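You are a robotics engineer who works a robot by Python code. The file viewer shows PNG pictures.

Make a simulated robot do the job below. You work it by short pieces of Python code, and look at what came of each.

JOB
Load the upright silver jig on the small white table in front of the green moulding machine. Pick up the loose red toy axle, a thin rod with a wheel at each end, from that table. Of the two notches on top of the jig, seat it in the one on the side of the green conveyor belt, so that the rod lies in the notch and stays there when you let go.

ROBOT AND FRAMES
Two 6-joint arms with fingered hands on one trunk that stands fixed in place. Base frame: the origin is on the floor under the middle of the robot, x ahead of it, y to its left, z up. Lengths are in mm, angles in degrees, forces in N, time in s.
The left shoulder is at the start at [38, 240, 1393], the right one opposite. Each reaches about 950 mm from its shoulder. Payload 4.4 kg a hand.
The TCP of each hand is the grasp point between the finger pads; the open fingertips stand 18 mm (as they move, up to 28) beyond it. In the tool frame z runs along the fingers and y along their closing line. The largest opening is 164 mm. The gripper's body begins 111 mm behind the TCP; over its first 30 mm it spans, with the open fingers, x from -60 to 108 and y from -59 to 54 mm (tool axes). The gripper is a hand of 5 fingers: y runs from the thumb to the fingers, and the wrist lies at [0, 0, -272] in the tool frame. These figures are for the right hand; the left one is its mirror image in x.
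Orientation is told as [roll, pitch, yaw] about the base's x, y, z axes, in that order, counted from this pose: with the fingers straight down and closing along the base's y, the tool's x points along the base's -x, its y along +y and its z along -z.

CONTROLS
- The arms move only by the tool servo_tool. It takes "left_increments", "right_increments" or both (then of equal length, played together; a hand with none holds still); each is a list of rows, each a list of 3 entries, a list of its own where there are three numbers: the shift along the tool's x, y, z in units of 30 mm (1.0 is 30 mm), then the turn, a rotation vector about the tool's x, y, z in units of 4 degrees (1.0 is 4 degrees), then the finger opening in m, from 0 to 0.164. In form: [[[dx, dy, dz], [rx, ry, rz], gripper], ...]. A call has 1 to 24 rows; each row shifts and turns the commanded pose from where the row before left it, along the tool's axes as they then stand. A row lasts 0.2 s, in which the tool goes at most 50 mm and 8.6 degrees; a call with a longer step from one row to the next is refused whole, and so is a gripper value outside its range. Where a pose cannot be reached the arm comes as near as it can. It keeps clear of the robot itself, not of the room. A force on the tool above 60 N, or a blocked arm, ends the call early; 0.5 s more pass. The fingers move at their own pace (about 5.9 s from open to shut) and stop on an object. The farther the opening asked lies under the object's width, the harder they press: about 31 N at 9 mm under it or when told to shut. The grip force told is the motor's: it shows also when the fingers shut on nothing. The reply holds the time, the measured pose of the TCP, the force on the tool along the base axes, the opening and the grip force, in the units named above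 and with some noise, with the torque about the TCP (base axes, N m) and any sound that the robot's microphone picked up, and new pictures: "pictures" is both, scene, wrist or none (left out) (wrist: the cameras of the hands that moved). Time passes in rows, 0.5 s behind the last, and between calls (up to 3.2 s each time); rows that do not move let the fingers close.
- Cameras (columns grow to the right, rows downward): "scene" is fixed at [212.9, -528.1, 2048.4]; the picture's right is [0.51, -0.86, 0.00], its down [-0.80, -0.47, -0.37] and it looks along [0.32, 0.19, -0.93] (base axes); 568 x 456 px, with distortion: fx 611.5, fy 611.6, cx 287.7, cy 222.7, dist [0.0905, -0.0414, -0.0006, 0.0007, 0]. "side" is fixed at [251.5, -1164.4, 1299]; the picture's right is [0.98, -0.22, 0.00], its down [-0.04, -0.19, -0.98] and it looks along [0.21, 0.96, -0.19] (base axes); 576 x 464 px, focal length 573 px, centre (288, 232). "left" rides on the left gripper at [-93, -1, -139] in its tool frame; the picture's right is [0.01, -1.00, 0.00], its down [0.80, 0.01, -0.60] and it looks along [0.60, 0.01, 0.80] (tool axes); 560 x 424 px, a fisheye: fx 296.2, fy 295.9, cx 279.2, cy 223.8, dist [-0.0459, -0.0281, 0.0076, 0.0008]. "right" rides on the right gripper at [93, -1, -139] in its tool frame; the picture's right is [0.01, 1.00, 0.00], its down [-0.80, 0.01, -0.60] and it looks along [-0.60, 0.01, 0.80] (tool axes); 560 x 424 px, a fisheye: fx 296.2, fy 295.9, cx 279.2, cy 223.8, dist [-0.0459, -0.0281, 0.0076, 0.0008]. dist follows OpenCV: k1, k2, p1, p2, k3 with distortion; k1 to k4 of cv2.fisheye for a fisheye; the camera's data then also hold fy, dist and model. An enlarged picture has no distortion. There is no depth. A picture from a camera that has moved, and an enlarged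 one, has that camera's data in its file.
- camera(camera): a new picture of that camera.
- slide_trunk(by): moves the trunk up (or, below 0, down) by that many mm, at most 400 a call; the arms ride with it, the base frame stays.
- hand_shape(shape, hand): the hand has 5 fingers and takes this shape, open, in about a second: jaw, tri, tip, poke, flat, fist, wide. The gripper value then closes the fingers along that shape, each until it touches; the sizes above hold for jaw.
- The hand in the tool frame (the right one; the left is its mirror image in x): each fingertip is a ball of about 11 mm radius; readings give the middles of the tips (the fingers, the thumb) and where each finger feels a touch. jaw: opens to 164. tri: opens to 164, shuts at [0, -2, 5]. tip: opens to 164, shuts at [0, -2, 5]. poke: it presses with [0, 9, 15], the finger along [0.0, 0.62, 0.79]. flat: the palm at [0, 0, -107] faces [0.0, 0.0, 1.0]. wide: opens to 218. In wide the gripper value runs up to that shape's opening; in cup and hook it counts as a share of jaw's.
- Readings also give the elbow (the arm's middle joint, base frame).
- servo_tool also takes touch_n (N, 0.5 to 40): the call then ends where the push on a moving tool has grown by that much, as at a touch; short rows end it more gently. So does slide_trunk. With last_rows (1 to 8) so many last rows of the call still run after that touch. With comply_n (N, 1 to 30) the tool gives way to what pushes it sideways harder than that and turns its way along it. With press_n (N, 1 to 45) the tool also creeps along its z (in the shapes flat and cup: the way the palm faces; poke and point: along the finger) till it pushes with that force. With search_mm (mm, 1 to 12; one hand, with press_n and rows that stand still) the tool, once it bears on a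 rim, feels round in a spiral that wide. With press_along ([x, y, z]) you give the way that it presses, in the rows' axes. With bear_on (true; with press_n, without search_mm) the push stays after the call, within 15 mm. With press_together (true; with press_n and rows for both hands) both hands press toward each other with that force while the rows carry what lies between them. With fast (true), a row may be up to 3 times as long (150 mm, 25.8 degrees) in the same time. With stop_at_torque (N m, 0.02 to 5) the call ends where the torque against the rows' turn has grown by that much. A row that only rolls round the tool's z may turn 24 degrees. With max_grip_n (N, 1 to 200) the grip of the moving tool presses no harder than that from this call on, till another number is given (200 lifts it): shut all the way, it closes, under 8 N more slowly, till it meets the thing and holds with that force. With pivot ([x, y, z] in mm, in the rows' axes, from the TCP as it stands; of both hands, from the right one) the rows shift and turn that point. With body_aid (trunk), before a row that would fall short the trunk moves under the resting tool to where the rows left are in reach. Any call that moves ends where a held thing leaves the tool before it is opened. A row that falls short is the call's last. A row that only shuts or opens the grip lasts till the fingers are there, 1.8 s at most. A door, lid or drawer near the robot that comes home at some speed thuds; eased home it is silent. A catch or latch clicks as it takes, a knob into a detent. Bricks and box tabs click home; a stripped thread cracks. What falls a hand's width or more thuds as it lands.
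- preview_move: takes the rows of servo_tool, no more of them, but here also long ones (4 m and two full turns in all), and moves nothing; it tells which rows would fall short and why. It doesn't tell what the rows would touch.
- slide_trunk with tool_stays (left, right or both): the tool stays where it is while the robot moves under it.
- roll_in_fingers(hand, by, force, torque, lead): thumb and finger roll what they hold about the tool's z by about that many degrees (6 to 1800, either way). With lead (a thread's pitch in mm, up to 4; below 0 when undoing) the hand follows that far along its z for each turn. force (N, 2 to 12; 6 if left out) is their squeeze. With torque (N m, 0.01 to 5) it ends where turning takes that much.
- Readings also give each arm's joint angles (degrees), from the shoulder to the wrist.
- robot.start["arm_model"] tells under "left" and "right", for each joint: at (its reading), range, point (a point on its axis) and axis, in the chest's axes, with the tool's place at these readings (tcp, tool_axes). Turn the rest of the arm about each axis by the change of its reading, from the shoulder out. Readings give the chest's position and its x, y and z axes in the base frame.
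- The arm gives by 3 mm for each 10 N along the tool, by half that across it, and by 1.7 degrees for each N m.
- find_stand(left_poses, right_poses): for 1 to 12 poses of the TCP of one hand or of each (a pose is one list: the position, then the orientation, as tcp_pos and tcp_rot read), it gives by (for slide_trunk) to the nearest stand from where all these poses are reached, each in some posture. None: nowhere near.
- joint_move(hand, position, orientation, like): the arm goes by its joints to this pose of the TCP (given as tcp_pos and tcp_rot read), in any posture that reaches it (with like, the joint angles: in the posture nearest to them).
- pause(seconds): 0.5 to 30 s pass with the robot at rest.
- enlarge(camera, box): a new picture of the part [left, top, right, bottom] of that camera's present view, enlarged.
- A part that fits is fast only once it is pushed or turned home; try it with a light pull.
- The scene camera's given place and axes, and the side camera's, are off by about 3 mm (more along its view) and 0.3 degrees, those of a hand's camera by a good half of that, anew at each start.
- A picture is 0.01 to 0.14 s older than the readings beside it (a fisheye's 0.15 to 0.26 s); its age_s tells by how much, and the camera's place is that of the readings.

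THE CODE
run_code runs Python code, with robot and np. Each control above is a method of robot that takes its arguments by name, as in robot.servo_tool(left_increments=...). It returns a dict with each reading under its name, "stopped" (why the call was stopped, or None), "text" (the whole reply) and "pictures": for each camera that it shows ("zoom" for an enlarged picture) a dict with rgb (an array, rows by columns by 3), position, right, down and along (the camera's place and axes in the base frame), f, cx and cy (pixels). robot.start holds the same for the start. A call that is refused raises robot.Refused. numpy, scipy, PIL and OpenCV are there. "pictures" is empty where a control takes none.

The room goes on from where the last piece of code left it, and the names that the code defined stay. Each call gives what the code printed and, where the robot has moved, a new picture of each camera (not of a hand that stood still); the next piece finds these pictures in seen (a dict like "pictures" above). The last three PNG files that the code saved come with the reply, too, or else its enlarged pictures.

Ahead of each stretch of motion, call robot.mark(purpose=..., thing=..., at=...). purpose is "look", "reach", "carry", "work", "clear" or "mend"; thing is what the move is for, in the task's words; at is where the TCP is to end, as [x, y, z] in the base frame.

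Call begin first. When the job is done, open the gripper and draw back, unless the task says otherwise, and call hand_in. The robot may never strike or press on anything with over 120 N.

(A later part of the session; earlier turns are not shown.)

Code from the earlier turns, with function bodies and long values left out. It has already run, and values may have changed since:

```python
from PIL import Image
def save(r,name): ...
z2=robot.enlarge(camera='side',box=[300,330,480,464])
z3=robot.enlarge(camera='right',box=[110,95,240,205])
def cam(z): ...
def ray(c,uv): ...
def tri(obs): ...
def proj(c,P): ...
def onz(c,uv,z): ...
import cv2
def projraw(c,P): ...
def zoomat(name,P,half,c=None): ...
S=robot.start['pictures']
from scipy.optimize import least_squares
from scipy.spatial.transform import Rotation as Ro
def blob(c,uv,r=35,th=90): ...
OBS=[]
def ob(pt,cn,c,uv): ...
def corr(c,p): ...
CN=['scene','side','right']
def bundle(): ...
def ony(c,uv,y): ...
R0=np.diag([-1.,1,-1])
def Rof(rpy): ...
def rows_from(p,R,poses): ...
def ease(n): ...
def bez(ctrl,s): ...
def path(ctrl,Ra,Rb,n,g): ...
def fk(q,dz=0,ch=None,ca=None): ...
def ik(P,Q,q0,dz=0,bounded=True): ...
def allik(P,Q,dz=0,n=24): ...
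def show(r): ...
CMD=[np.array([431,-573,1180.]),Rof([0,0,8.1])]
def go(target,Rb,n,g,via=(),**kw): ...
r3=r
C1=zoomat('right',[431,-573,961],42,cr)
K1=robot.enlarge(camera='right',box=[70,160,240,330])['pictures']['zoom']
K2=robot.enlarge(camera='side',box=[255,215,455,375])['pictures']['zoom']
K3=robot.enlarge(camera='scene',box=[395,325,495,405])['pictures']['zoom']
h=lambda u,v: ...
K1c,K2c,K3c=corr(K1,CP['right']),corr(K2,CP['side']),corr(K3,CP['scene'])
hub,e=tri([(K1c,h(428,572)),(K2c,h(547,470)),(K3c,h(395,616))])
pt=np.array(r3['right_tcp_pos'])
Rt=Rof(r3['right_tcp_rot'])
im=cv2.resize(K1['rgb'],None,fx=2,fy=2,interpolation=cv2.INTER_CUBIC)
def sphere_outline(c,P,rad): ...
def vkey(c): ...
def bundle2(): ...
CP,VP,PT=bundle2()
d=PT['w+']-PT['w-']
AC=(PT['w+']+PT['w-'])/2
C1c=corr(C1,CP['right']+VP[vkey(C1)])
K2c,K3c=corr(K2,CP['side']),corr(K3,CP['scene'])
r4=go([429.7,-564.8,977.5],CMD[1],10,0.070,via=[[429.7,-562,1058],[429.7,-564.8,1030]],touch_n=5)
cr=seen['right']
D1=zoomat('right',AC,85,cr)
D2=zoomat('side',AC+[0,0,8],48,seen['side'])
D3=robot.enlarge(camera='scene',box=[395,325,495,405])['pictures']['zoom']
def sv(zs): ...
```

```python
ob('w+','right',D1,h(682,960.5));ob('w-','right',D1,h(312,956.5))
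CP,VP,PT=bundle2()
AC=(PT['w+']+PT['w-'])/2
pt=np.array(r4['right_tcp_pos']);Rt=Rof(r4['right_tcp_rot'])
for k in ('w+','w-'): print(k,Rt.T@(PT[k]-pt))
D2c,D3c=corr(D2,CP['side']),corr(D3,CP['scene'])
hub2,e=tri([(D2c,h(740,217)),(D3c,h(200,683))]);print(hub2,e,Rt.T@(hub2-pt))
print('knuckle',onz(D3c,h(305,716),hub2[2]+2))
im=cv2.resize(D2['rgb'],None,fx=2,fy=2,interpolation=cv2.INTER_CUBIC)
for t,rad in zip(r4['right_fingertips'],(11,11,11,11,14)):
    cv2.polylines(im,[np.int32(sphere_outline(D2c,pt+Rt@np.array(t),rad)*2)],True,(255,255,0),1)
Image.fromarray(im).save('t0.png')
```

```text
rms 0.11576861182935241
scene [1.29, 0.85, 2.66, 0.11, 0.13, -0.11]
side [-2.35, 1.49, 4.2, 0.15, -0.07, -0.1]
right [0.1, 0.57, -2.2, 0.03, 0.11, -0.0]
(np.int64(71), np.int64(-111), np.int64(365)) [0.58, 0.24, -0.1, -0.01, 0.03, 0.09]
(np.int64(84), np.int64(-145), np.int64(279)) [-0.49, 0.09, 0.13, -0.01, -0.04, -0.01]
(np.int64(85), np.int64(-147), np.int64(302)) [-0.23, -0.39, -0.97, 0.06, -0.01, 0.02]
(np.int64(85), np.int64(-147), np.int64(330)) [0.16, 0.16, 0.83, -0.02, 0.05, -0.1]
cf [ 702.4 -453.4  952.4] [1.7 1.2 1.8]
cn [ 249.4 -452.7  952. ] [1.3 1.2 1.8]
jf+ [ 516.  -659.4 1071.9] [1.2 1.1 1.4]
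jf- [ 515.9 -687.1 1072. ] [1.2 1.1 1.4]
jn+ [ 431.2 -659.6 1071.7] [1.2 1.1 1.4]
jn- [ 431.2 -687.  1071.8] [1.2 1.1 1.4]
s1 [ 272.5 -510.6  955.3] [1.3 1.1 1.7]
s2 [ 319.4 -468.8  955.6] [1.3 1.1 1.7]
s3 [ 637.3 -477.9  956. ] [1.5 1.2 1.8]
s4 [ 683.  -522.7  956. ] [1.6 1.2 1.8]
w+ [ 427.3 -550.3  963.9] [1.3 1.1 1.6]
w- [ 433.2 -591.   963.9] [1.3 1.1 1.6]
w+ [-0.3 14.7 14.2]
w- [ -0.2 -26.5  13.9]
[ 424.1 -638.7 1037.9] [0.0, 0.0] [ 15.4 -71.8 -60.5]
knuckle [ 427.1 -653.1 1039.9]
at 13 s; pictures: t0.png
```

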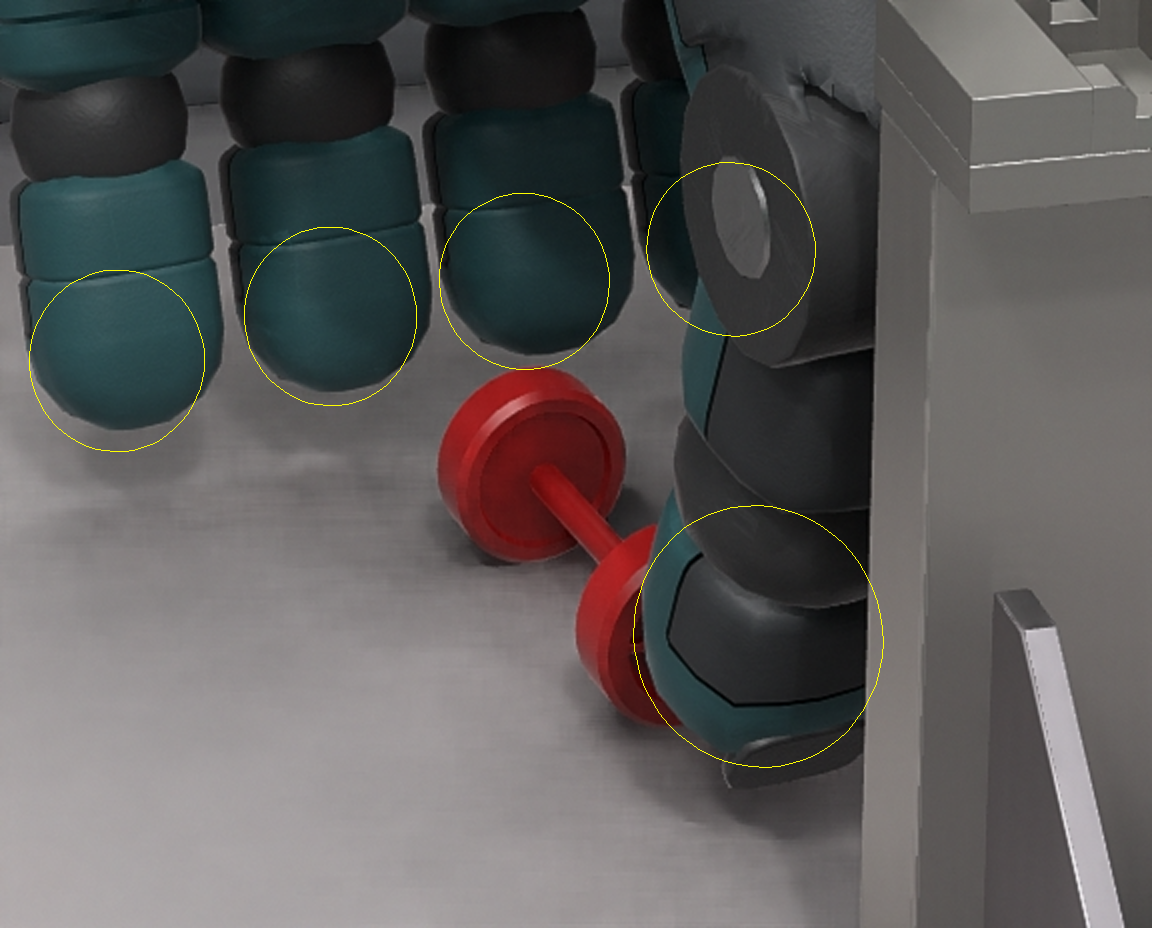

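```python
robot.mark(purpose='reach',thing='red toy axle',at=[430.3,-570.3,972.8])
def row(dx=0,dy=0,dz=0,g=0.07,w=(0,0,0)): return [[dx/30,dy/30,dz/30],[x/4 for x in w],g]
rows=[row(-.1,-1,2,.066),row(-.1,-1.5,2,.062),row(-.1,-1.5,1.2,.058),row(0,-1.5,0,.054)]+[row(g=.042)]*4
r5=robot.servo_tool(right_increments=rows,touch_n=3,max_grip_n=12)
print(r5['text'])
def look3(P,hs=45):
    c=robot.camera(camera='right')['pictures']['right']
    return (robot.enlarge(camera='right',box=[205,130,355,280])['pictures']['zoom'],zoomat('side',P,hs,S['side']))
E1,E2=look3(AC);sv((E1,E2))
```

```text
time_s: 15.6
left_tcp_pos: [652.4, 240.4, 1025.2]
left_tcp_rot: [0.1, 0.1, 0.0]
left_contact_force: [1.2, -0.3, -0.6]
left_mean force: [0.23, -0.13, -0.05]
left_wrist_torque: [-0.03, 0.0, 0.03]
left_finger_gap: 163.7
left_grip_force: 0.0
left_shape: jaw
left_fingertips: [[-43.0, 93.4, 5.4], [-13.5, 92.8, 5.9], [14.4, 93.0, 6.9], [43.1, 93.3, 5.9], [-0.5, -97.7, 4.0]]
left_joint angles: [52.2, 14.8, 0.0, 62.1, 17.0, -112.4, 98.8]
left_elbow: [335.3, 281.0, 1207.0]
right_tcp_pos: [430.9, -570.5, 973.2]
right_tcp_rot: [0.4, -0.2, 8.3]
right_contact_force: [-0.1, 0.3, 0.8]
right_mean force: [0.04, 0.36, 0.23]
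right_wrist_torque: [0.0, -0.04, -0.02]
right_finger_gap: 45.0
right_grip_force: 12.1
right_shape: tip
right_fingertips: [[42.5, 35.6, 5.3], [13.3, 34.7, 6.3], [-13.9, 35.2, 6.2], [-42.7, 35.1, 6.0], [0.1, -33.9, 3.7]]
right_touch: [-, [11.9, 25.5, 7.2], [-9.9, 26.4, 7.5], -, [-0.2, -23.3, 3.7]]
right_joint angles: [9.5, 60.5, 0.0, 88.1, -119.4, 97.6, 82.8]
right_elbow: [96.5, -549.3, 1218.6]
right joints allow a turn about the tool's z of: [90.0, -250.0]
trunk travel left (down, up): [-637.0, 105.0]
chest position: [10.0, -3.1, 1384.4]
chest axes: [[1.0, 0.0, -0.0086], [0.0, 1.0, 0.0024], [0.0086, -0.0024, 1.0]]
at 16 s; pictures: scene, right, side, t0.png, t1.png
```

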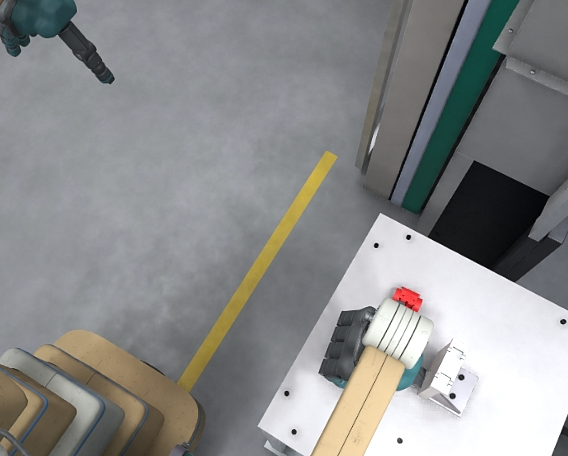

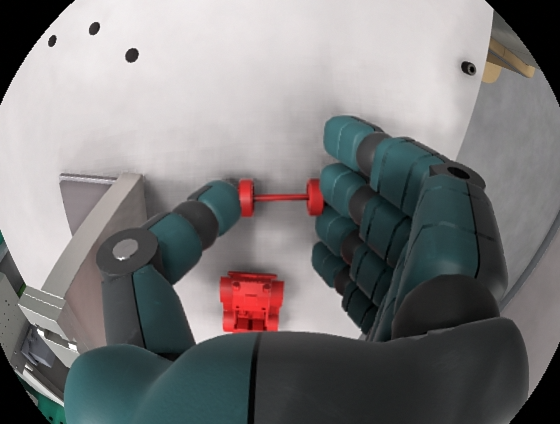

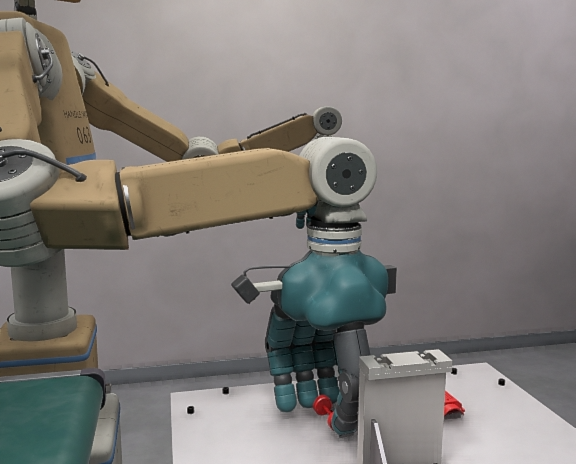

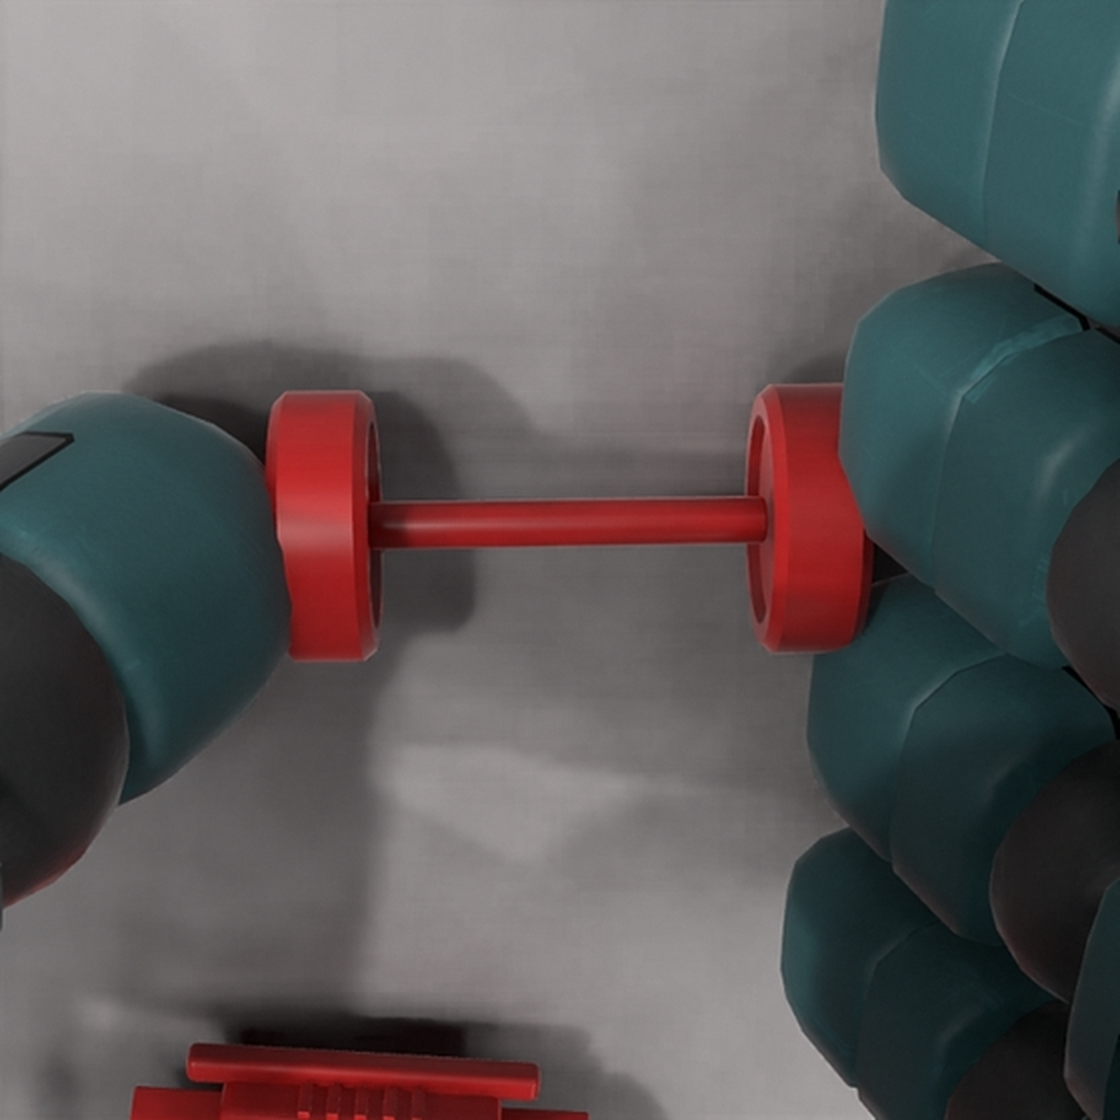

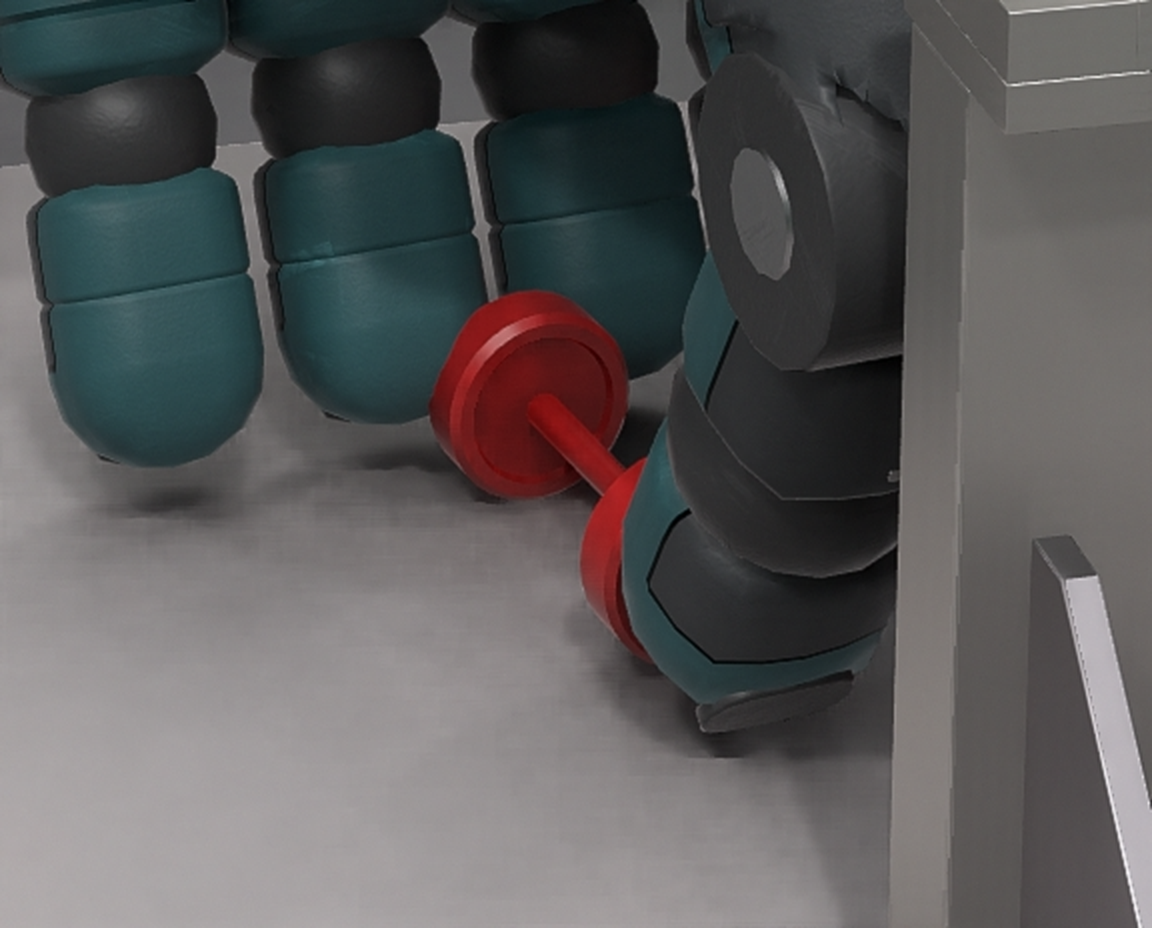

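```python
CMD[0]=np.array([430.7,-570.4,973.0]);CMD[1]=Rof([0.4,-0.2,8.3])
HOV=np.array([450.8,-674.3,1099.]);RH=Rof([0.4,-0.1,-1.2])
via=[[430,-566,1060],[428,-560,1130],[440,-610,1140],[450.8,-674.3,1140]]
pp=path([CMD[0],*via,HOV],CMD[1],RH,200,.042)
def boxd(P): 
    lo=np.array([431.2,-687.1,950]);hi=np.array([516,-659.5,1072]);return np.linalg.norm(np.maximum(0,np.maximum(lo-P,P-hi)))
parts={'knuckle':([[x,-69,-62] for x in (-16,0,16)],16.5),'mid':([[0,-48,-22]],15),'tip':([[0,-36,6]],16),'wheel':([[0,-23,10],[0,-15,10]],11.5)}
ok=True
for k,(ps,rad) in parts.items():
    m=min((boxd(p+R@np.array(q))-rad,tuple(np.round(p))) for p,R,_ in pp for q in ps);print(k,m);ok&=m[0]>1.5
pv=robot.preview_move(right_increments=rows_from(CMD[0],CMD[1],path([CMD[0],*via,HOV],CMD[1],RH,20,.042)))['text'];print(pv)
if ok and 'fall short' not in pv:
    robot.mark(purpose='carry',thing='red toy axle',at=HOV.tolist())
    r6=go(HOV,RH,20,.042,via=via)
    F1,F2=look3([452,-673,1080]);sv((F1,F2))
```

```text
knuckle (np.float64(2.6985330775128986), (np.float64(431.0), np.float64(-570.0), np.float64(973.0)))
mid (np.float64(26.441880895116356), (np.float64(431.0), np.float64(-570.0), np.float64(973.0)))
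tip (np.float64(15.08724666823883), (np.float64(451.0), np.float64(-674.0), np.float64(1099.0)))
wheel (np.float64(5.52888878170128), (np.float64(451.0), np.float64(-674.0), np.float64(1099.0)))
every row is in reach
right fingertips at the last pose, as now bent (base frame): [[408.0, -637.0, 1093.0], [437.0, -638.0, 1093.0], [465.0, -638.0, 1093.0], [494.0, -639.0, 1093.0], [450.0, -707.0, 1096.0]]
stopped stopped in row 13 (right hand): the held thing left the tool; the commanded pose is now the measured one
time_s 18.4
right_tcp_pos [440.3, -611.6, 1125.5]
right_tcp_rot [0.2, 0.2, 2.0]
right_contact_force [0.1, -0.7, 0.0]
right_wrist_torque [0.0, 0.01, 0.0]
right_finger_gap 40.9
right_grip_force 0.0
right_fingertips [[43.0, 31.7, 7.0], [14.4, 32.0, 7.4], [-13.4, 32.4, 7.7], [-43.0, 32.3, 7.1], [0.1, -33.9, 3.7]]
right_joint angles [18.9, 75.6, 0.0, 84.2, -105.2, 106.3, 88.0]
chest position [10.4, -4.1, 1384.4]
* right joints allow a turn about the tool's z of [80.0, -260.0]
* heard thud
* stopped in row 13 (right hand) the held thing left the tool; the commanded pose is now the measured one
at 19 s; pictures: scene, right, side, t0.png, t1.png
```

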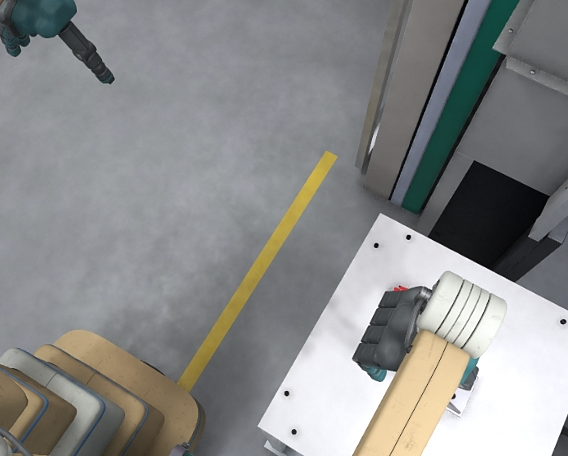

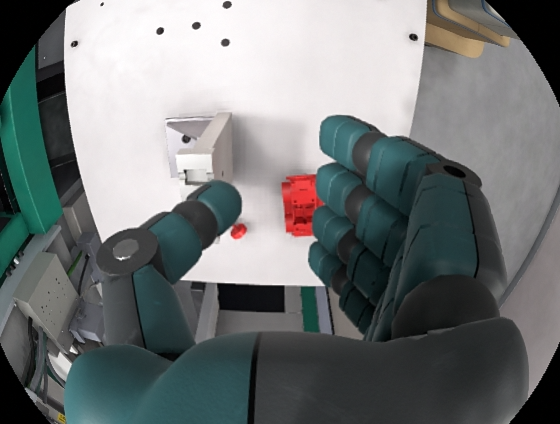

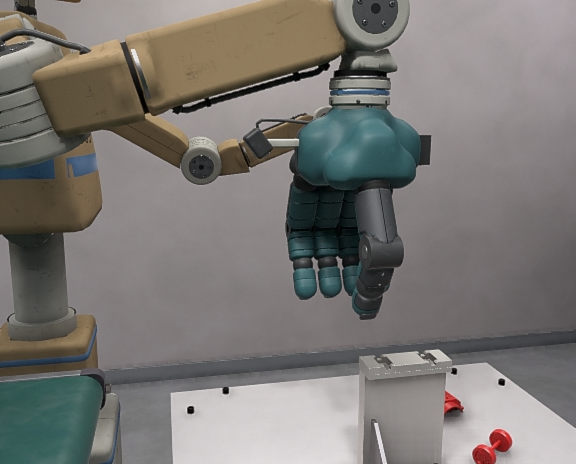

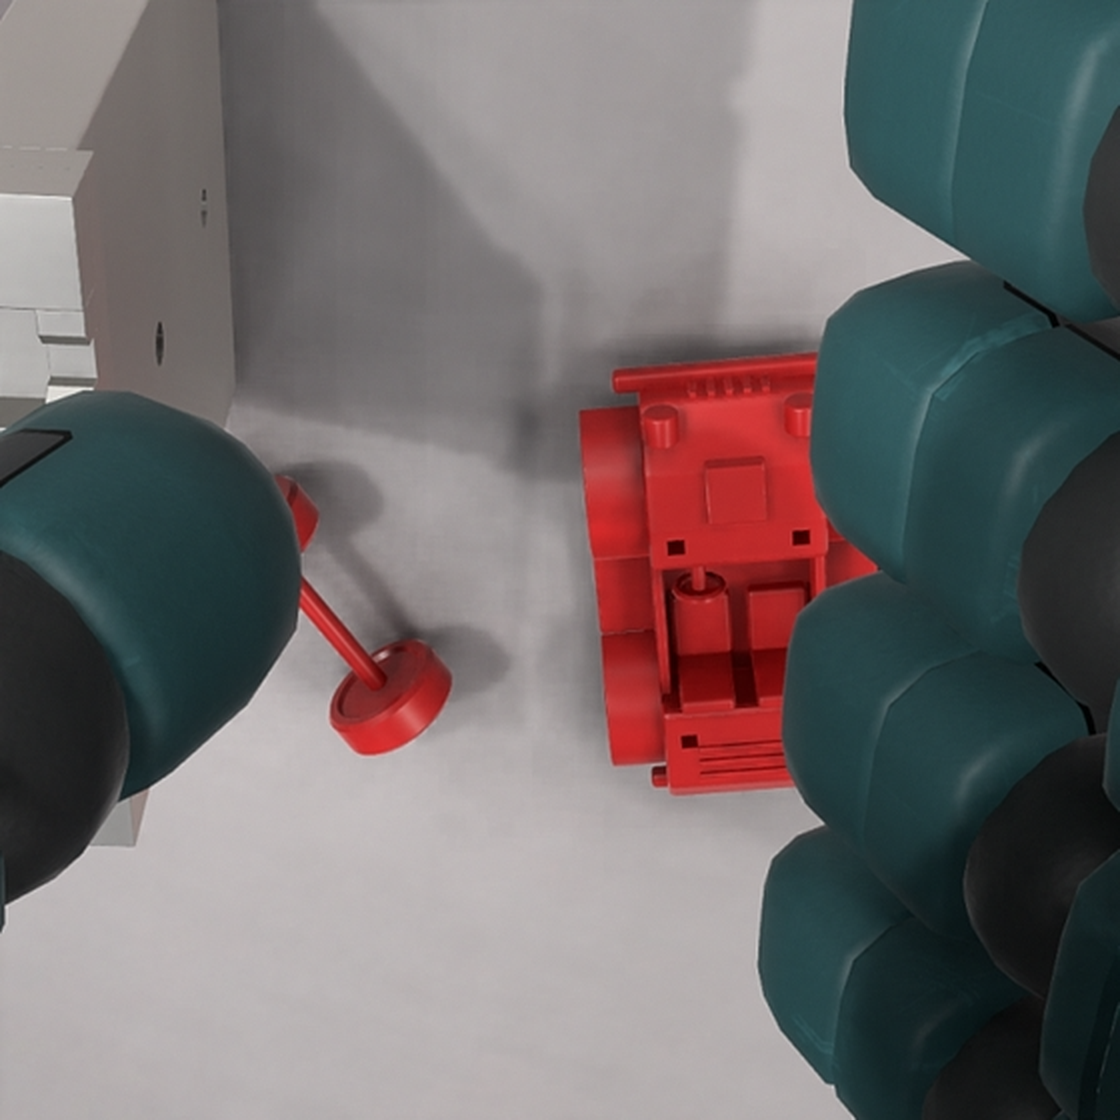

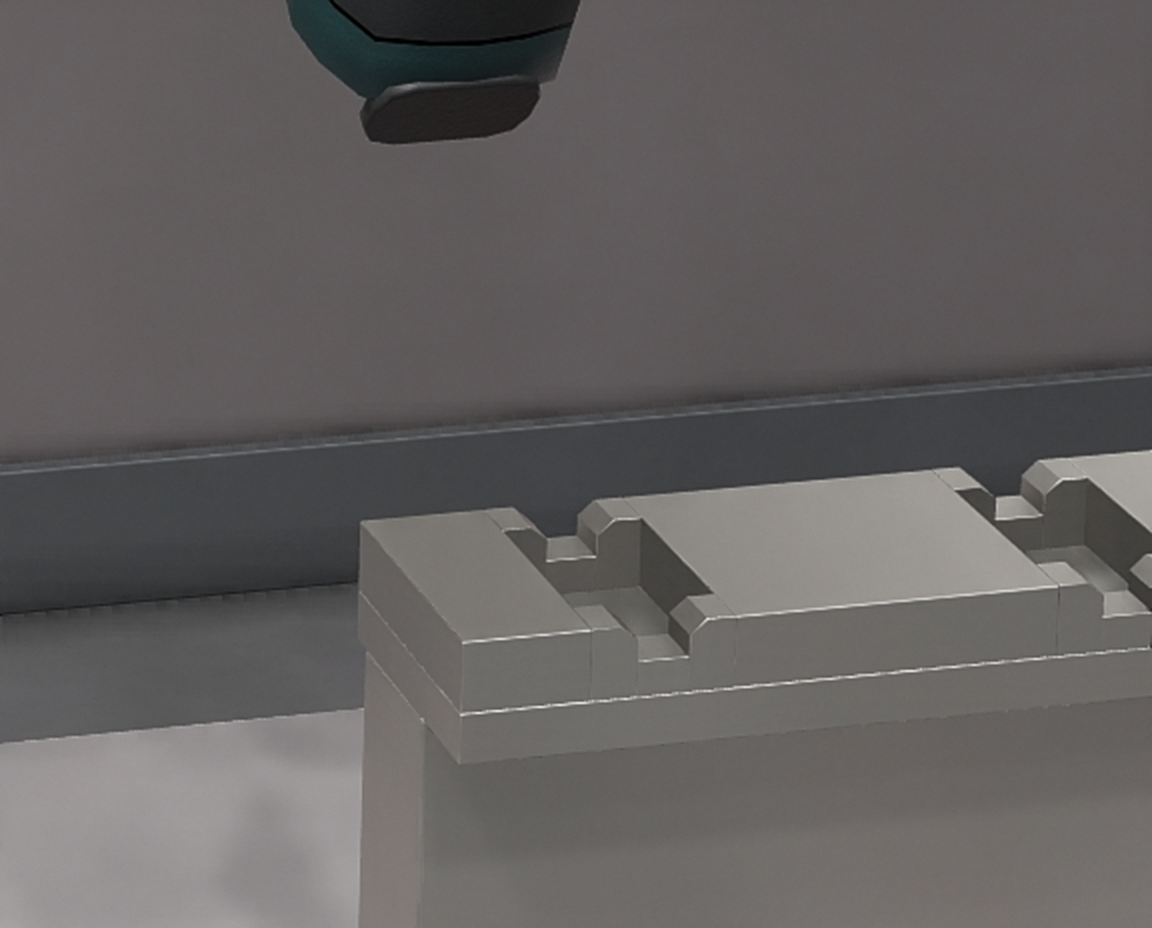

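```python
G2=robot.enlarge(camera='side',box=[430,380,534,464])['pictures']['zoom']
G1=robot.enlarge(camera='right',box=[200,190,270,260])['pictures']['zoom']
G3=robot.enlarge(camera='side',box=[300,330,480,464])['pictures']['zoom']
sv((G1,G2))
Image.fromarray(np.hstack([cam(z2)['rgb'],G3['rgb']])).save('t2.png')
```

```text
at 20 s; pictures: t0.png, t1.png, t2.png
```

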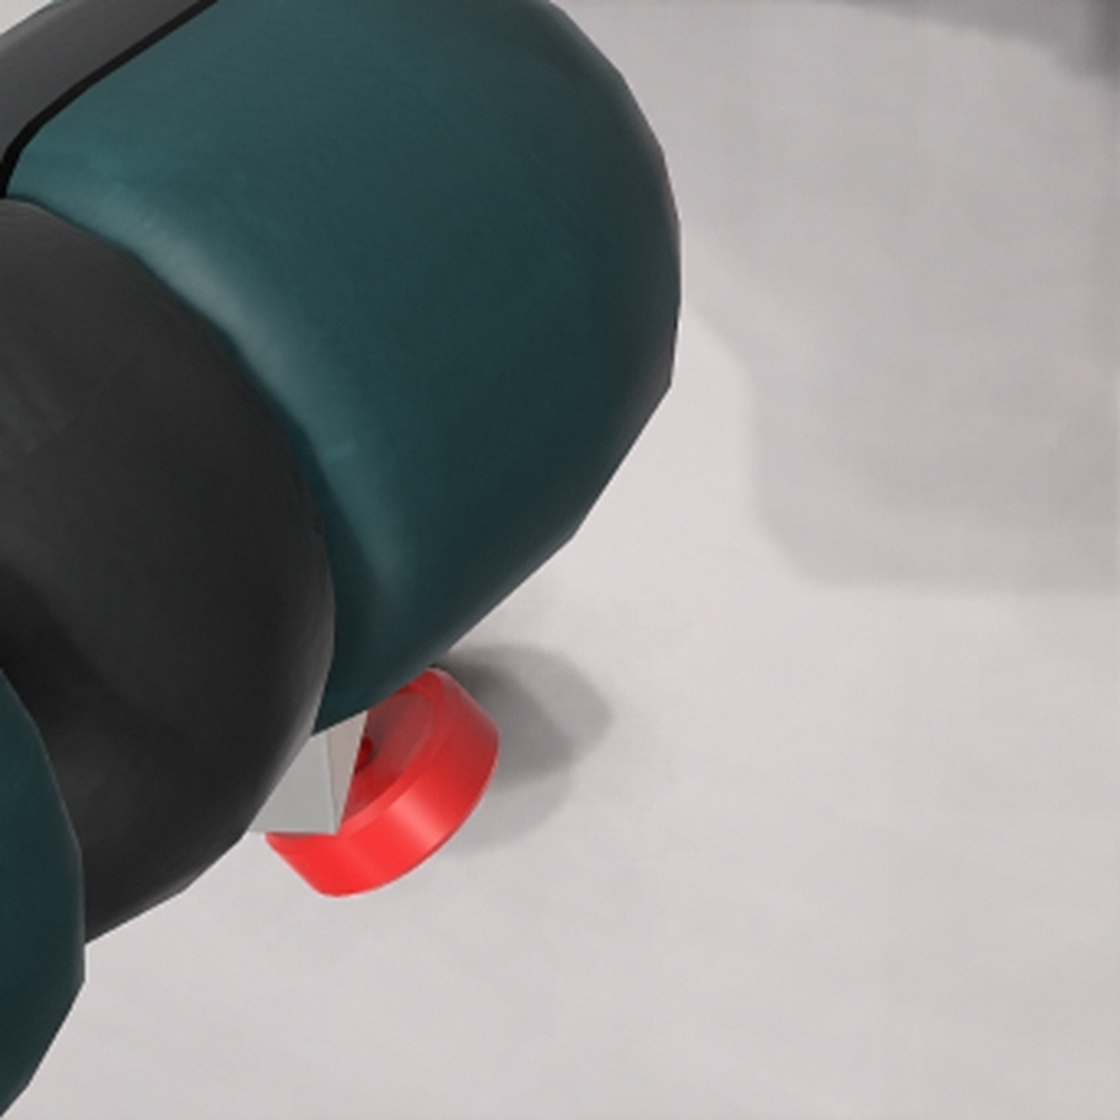

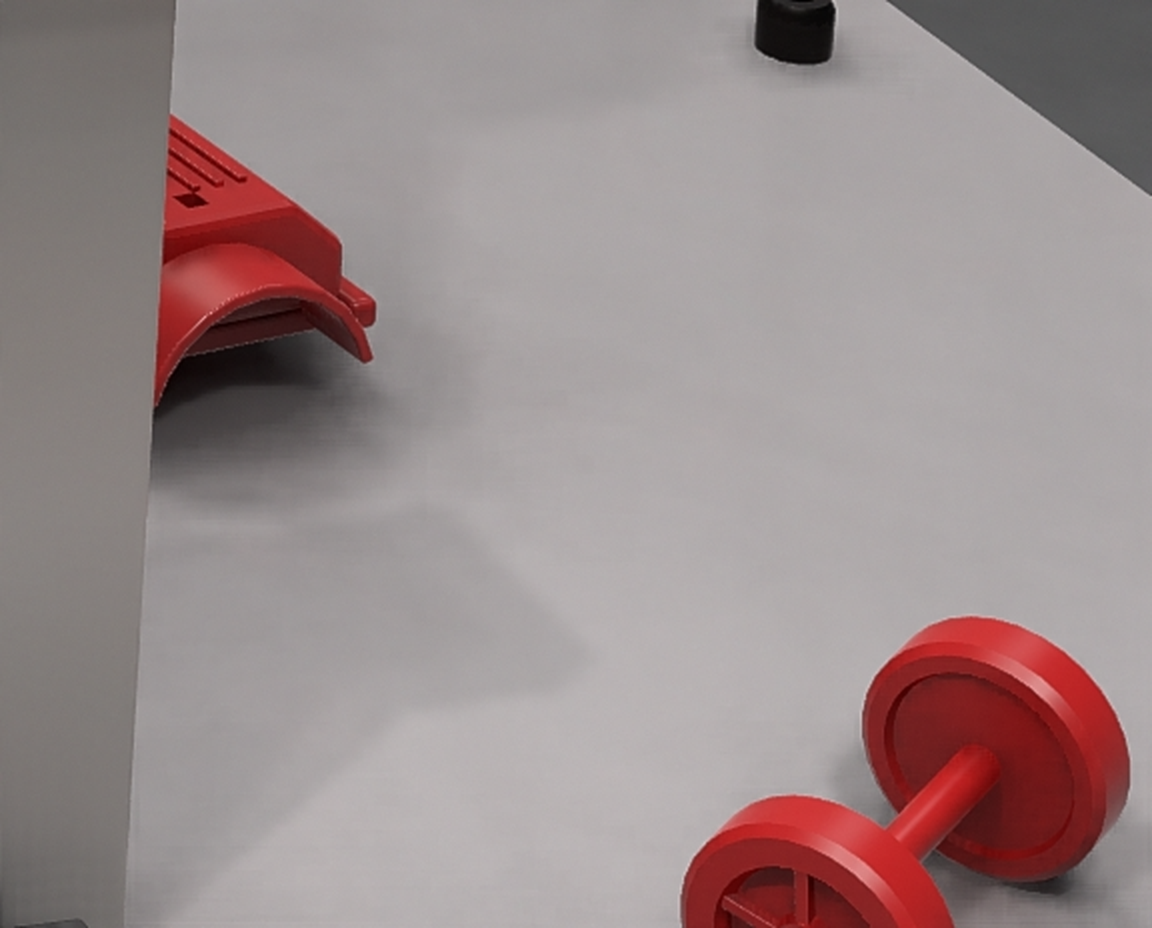

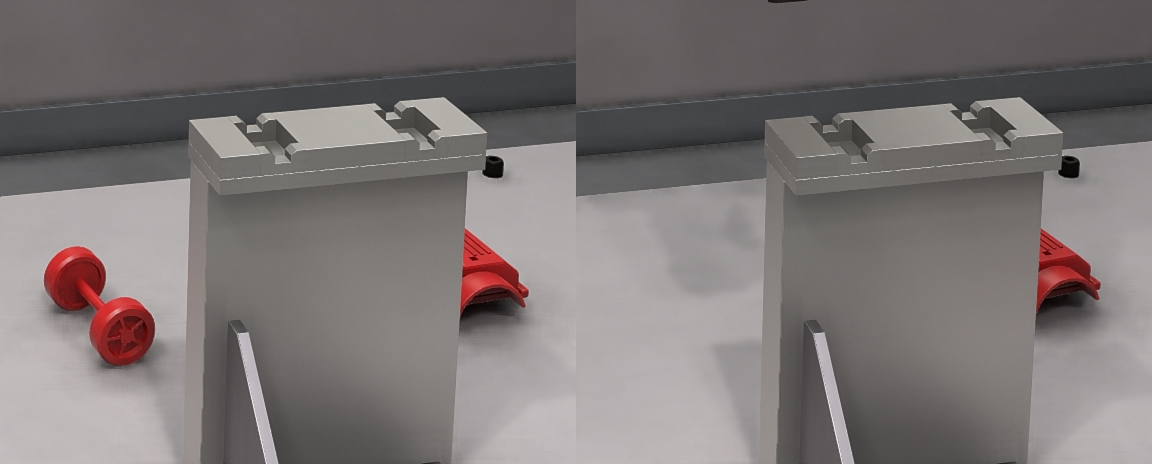

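```python
G2b=robot.enlarge(camera='side',box=[430,380,534,464])['pictures']['zoom']
def red(im):
    im=im.astype(float);return (im[...,0]>1.5*im[...,1]+8)&(im[...,0]>1.5*im[...,2]+8)
for z in (G2,G2b):
    m=red(z['rgb']);m[:250]=0;ys,xs=np.nonzero(m);print(xs.mean(),ys.mean(),len(xs))
G2c=corr(G2b,CP['side']);G1c=corr(G1,CP['right'])
print('far wheel',onz(G2c,h(996,748),963.9),onz(G1c,h(381,781),963.9),'near hub',onz(G2c,h(800,935),963.9))
F1c=corr(F1,CP['right']);print('before',onz(F1c,h(390,697),963.9),onz(F1c,h(303,598),963.9))
for uv in [(613,378),(581,410),(607,765),(670,793),(815,355)]: print('car',onz(F1c,h(*uv),963))
z3c=corr(cam(z3),CP['right'])
for uv in [(407,349),(398,360),(422,471),(440,481),(473,346)]: print('car0',onz(z3c,uv,963))
for uv in [(942,588),(750,478)]: print('base plate',onz(D3c,h(*uv),957))
```

```text
465.3730533857406 395.13130006467986 20099
465.3882007660548 395.11640053723323 20103
far wheel [ 603.5 -679.8  963.9] [ 603.7 -679.1  963.9] near hub [ 568.1 -702.9  963.9]
before [ 571.3 -632.6  963.9] [ 550.4 -647.9  963.9]
car [ 505.4 -596.2  963. ]
car [ 511.6 -601.1  963. ]
car [ 586.1 -592.   963. ]
car [ 592.3 -579.7  963. ]
car [ 499.8 -563.5  963. ]
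car0 [ 503.7 -597.4  963. ]
car0 [ 510.5 -603.6  963. ]
car0 [ 583.6 -601.2  963. ]
car0 [ 590.6 -591.2  963. ]
car0 [ 501.4 -559.9  963. ]
base plate [ 511.2 -739.   957. ]
base plate [ 511.5 -706.8  957. ]
at 20 s; pictures: 057_zoom.png
```

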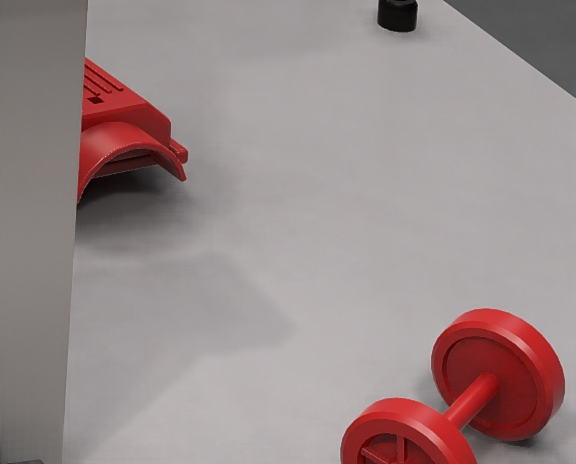

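```python
CMD[0]=np.array(r6['right_tcp_pos']);CMD[1]=Rof(r6['right_tcp_rot'])
AC=np.array([586.4,-690.8,963.9]);RG=Rof([0,0,-45.5])
CT=np.array([-7.1,0.8,0])
PG=AC-RG@CT;PG[2]=1000;print(PG)
via=[[520,-655,1128],[PG[0]+5,PG[1],1135],[PG[0],PG[1],1080]]
pp=path([CMD[0],*via,PG],CMD[1],RG,200,.068)+[(PG-[0,0,31],RG,0)]
parts={'knuckle':([[x,-73,-60] for x in (-16,0,16)],16.5),'mid':([[0,-58,-22]],15),'tip':([[0,-48,6],[0,-36,6]],16),'fingers':([[x,y,7] for x in (-43,-14,14,43) for y in (32,46)],13),'palm':([[x,y,-107] for x in (0,30,64) for y in (-59,-30,0,54)],0),'cam':([[x,y,-120] for x in (80,108) for y in (-20,20)],0)}
ok=True
for k,(ps,rad) in parts.items():
    m=min((round(float(boxd(p+R@np.array(q))-rad),1),np.round(p).tolist()) for p,R,_ in pp for q in ps);print(k,m);ok&=m[0]>3
pv=robot.preview_move(right_increments=rows_from(CMD[0],CMD[1],path([CMD[0],*via,PG],CMD[1],RG,18,.068)+[(PG-[0,0,31],RG,.068)]))['text'];print(pv)
if ok and 'fall short' not in pv:
    robot.mark(purpose='mend',thing='red toy axle',at=PG.tolist())
    r7=go(PG,RG,18,.068,via=via)
    H1=robot.enlarge(camera='right',box=[215,125,345,255])['pictures']['zoom']
    H2=robot.enlarge(camera='side',box=[346,280,576,464])['pictures']['zoom']
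    sv((H1,H2))
```

```text
[ 580.9 -686.3 1000. ]
knuckle (22.5, [581.0, -686.0, 969.0])
mid (31.3, [581.0, -686.0, 969.0])
tip (28.9, [581.0, -686.0, 969.0])
fingers (31.7, [570.0, -680.0, 1097.0])
palm (4.0, [581.0, -686.0, 969.0])
cam (23.5, [581.0, -686.0, 969.0])
right hand would fall short: row 11, 12, 13, 15, 19 (row 11: the arm is stretched; short by 19.0 mm and 4.0 degrees; no clear posture reaches the last pose from here; it does with the tool turned by [0.0, -30.0, 0.0] degrees about the base axes; with body_aid the robot looks for a place from which the rows are in reach)
right fingertips at the last pose, as now bent (base frame): [[573.0, -632.0, 961.0], [593.0, -653.0, 961.0], [612.0, -673.0, 961.0], [633.0, -694.0, 961.0], [555.0, -710.0, 965.0]]
at 20 s; pictures: scene, side
```

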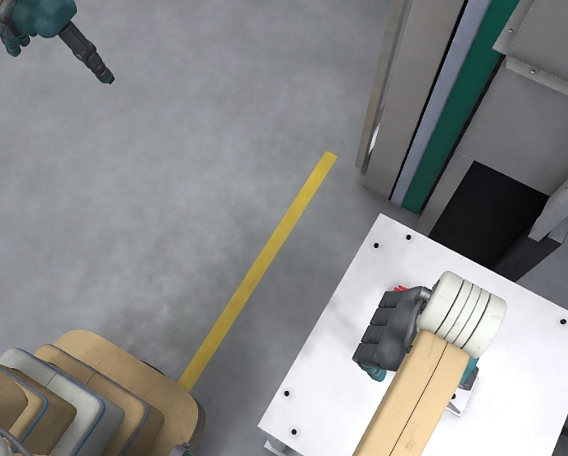

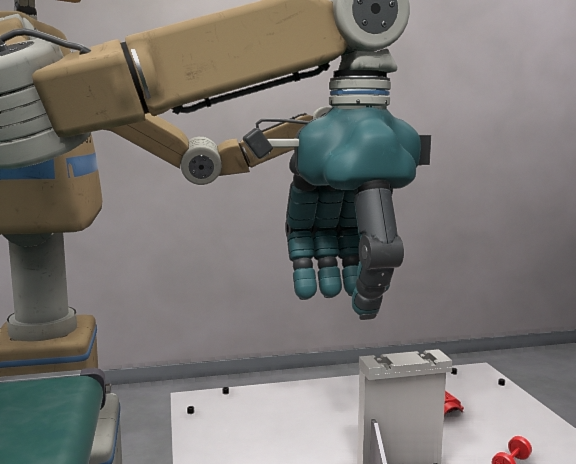

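```python
def rpy(R): return Ro.from_matrix(R@R0).as_euler('xyz',degrees=True)
u=np.array([0.835,0.55,0])
for tilt in (0,2,4,6,8,10,14):
    R=Ro.from_rotvec(-u*np.radians(tilt)).as_matrix()@RG
    P=AC-R@np.array([-7.1,0.8,9])
    f=robot.find_stand(right_poses=[P.tolist()+rpy(R).tolist()])
    print(tilt,P,rpy(R),'wrist',P+R@[0,0,-272],f['text'])
    for dz in (0,-80,-150):
        q,e=ik(P,R,[45,60,0,30,-120,100,30],dz);print('    ',dz,q,round(e,1))
for rr in (r3,r4,r5,r6):
    print(fk(np.array(rr['right_joint angles']),ch=np.array(rr['chest position']),ca=np.array(rr['chest axes']).T)[0]-rr['right_tcp_pos'])
```

```text
0 [ 580.9 -686.3  972.9] [  0.    0.  -45.5] wrist [ 580.9 -686.3 1244.9] by: None
     0 [  57.1   49.3    0.    10.1 -148.    77.6   98.9] 23.3
     -80 [  63.7   52.4    0.    10.1 -151.    85.8   98.5] 14.8
     -150 [  69.9   54.8    0.    10.1 -154.2   92.    98.1] 12.2
2 [ 580.7 -686.   972.7] [ -0.4  -2.  -45.5] wrist [ 575.5 -678.1 1244.5] by: None
     0 [  57.1   49.1    0.    10.1 -148.8   76.7   99.2] 17.5
     -80 [  63.7   52.2    0.    10.1 -151.7   85.    98.7] 8.8
     -150 [  69.9   54.6    0.    10.1 -154.8   91.3   98.3] 6.2
4 [ 580.5 -685.8  972.4] [ -0.8  -3.9 -45.5] wrist [ 570.1 -669.9 1243.7] by: None
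     0 [  57.1   48.8    0.    10.1 -149.5   75.8   99.6] 11.6
     -80 [  63.8   51.9    0.    10.1 -152.4   84.1   99. ] 2.9
     -150 [  70.    54.4    0.    10.1 -155.6   90.5   98.5] 0.1
6 [ 580.4 -685.5  972.1] [ -1.2  -5.9 -45.4] wrist [ 564.7 -661.8 1242.6] by: None
     0 [  57.1   48.5    0.    10.1 -150.3   74.9  100. ] 5.8
     -80 [  56.3   52.3    0.    23.3 -149.2   88.6  103.3] 0.0
     -150 [  59.4   55.1    0.    28.4 -149.5   96.8  104.3] 0.0
8 [ 580.2 -685.3  971.9] [ -1.6  -7.8 -45.4] wrist [ 559.4 -653.7 1241.2] by: None
     0 [  57.1   48.2    0.    10.1 -151.2   74.   100.4] 0.0
     -80 [  51.    52.7    0.    32.7 -147.2   90.5  106.9] 0.0
     -150 [  54.9   55.6    0.    36.2 -147.4   98.1  107.3] 0.0
10 [ 580.1 -685.1  971.6] [ -1.9  -9.8 -45.3] wrist [ 554.1 -645.6 1239.4] by: None
     0 [  47.4   48.6    0.    27.9 -148.4   79.7  106.6] 0.0
     -80 [  47.3   53.     0.    39.2 -146.2   91.1  109.7] 0.0
     -150 [  51.4   56.     0.    42.1 -146.1   98.4  109.8] 0.0
14 [ 579.8 -684.6  971. ] [ -2.8 -13.7 -45.2] wrist [ 543.6 -629.7 1234.9] by: -100.0
     0 [  40.2   48.8    0.    40.7 -148.2   80.9  112.2] 0.0
     -80 [  41.7   53.4    0.    48.9 -145.7   90.9  114.1] 0.0
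     -150 [  45.9   56.7    0.    51.4 -144.8   98.1  114.1] 0.0
[-6.2  2.2  5.2]
[-5.   1.7  4.2]
[-5.4  2.8  4.3]
[-6.2  1.2  3.6]
at 20 s; pictures: scene, side
```

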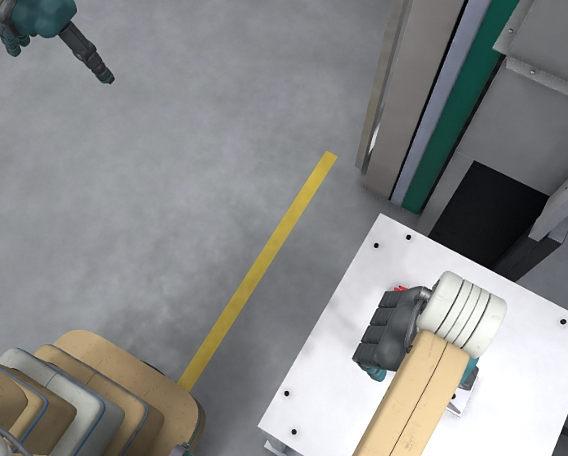

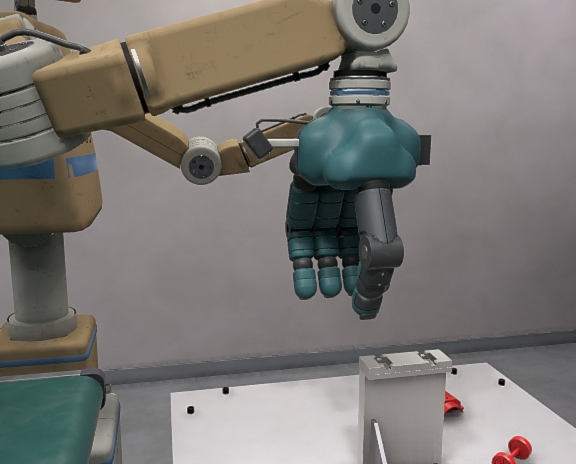

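```python
OFF=np.array([5.7,-2,-4.3])
def pv(poses): return robot.preview_move(right_increments=rows_from(CMD[0],CMD[1],poses))['text'].split('\n')[0]
rad=np.array([0.783,-0.622,0])
for back in (80,60,50,40,30,20,15,10,5,0):
    P=np.array([581,-686,1112.])-rad*back
    pp=path([CMD[0],P],CMD[1],RG,16,.068)
    q,e=ik(P-OFF,RG,[45,60,0,30,-120,100,30],0)
    print(back,q,round(e,1),'|',pv(pp+[pp[-1]]*4)[:230])
    print('      single:',pv([pp[-1]])[:230])
```

```text
80 [  38.9   61.     0.    60.2 -128.8  110.8  120. ] 0.0 | every row is in reach
      single: every row is in reach
60 [  44.1   59.2    0.    51.9 -134.   109.3  115.1] 0.0 | every row is in reach
      single: every row is in reach
50 [  47.1   58.3    0.    47.1 -136.8  108.1  112.5] 0.0 | every row is in reach
      single: every row is in reach
40 [  50.4   57.4    0.    41.7 -139.7  106.5  109.7] 0.0 | every row is in reach
      single: every row is in reach
30 [  54.4   56.6    0.    35.  -143.1  104.3  106.7] 0.0 | every row is in reach
      single: every row is in reach
20 [  59.9   55.7    0.    25.9 -147.3  100.8  103. ] 0.0 | every row is in reach
      single: every row is in reach
15 [  64.5   55.1    0.    18.  -150.6   97.5  100.3] 0.0 | every row is in reach
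      single: every row is in reach
10 [  69.2   54.8    0.    10.  -153.7   93.4   98. ] 2.1 | right hand would fall short: row 15 (row 15: the arm is stretched; short by 3.0 mm and 1.0 degrees; no clear posture reaches the last pose from here; it does with the tool turned by [-11.0, -11.0, 0.0] degrees about the base axes;
      single: right hand would fall short: row 1 (row 1: the arm is stretched; short by 6.0 mm and 2.0 degrees; no clear posture reaches the last pose from here; it does with the tool turned by [-11.0, -10.0, 0.0] degrees about the base axes; w
5 [  69.2   54.8    0.    10.  -153.7   92.8   98. ] 5.3 | right hand would fall short: row 14, 15 (row 14: the arm is stretched; short by 4.0 mm and 1.0 degrees; no clear posture reaches the last pose from here; it does with the tool turned by [-11.0, -11.0, 0.0] degrees about the base a
      single: right hand would fall short: row 1 (row 1: the arm is stretched; short by 12.0 mm and 3.0 degrees; no clear posture reaches the last pose from here; it does with the tool turned by [-11.0, -10.0, 0.0] degrees about the base axes; 
0 [  69.2   54.8    0.    10.  -153.7   92.2   98. ] 8.6 | right hand would fall short: row 14, 15 (row 14: the arm is stretched; short by 8.0 mm and 2.0 degrees; no clear posture reaches the last pose from here; it does with the tool turned by [-11.0, -11.0, 0.0] degrees about the base a
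      single: right hand would fall short: row 1 (row 1: the arm is stretched; short by 17.0 mm and 5.0 degrees; no clear posture reaches the last pose from here; it does with the tool turned by [-11.0, -10.0, 0.0] degrees about the base axes;
at 20 s; pictures: scene, side
```

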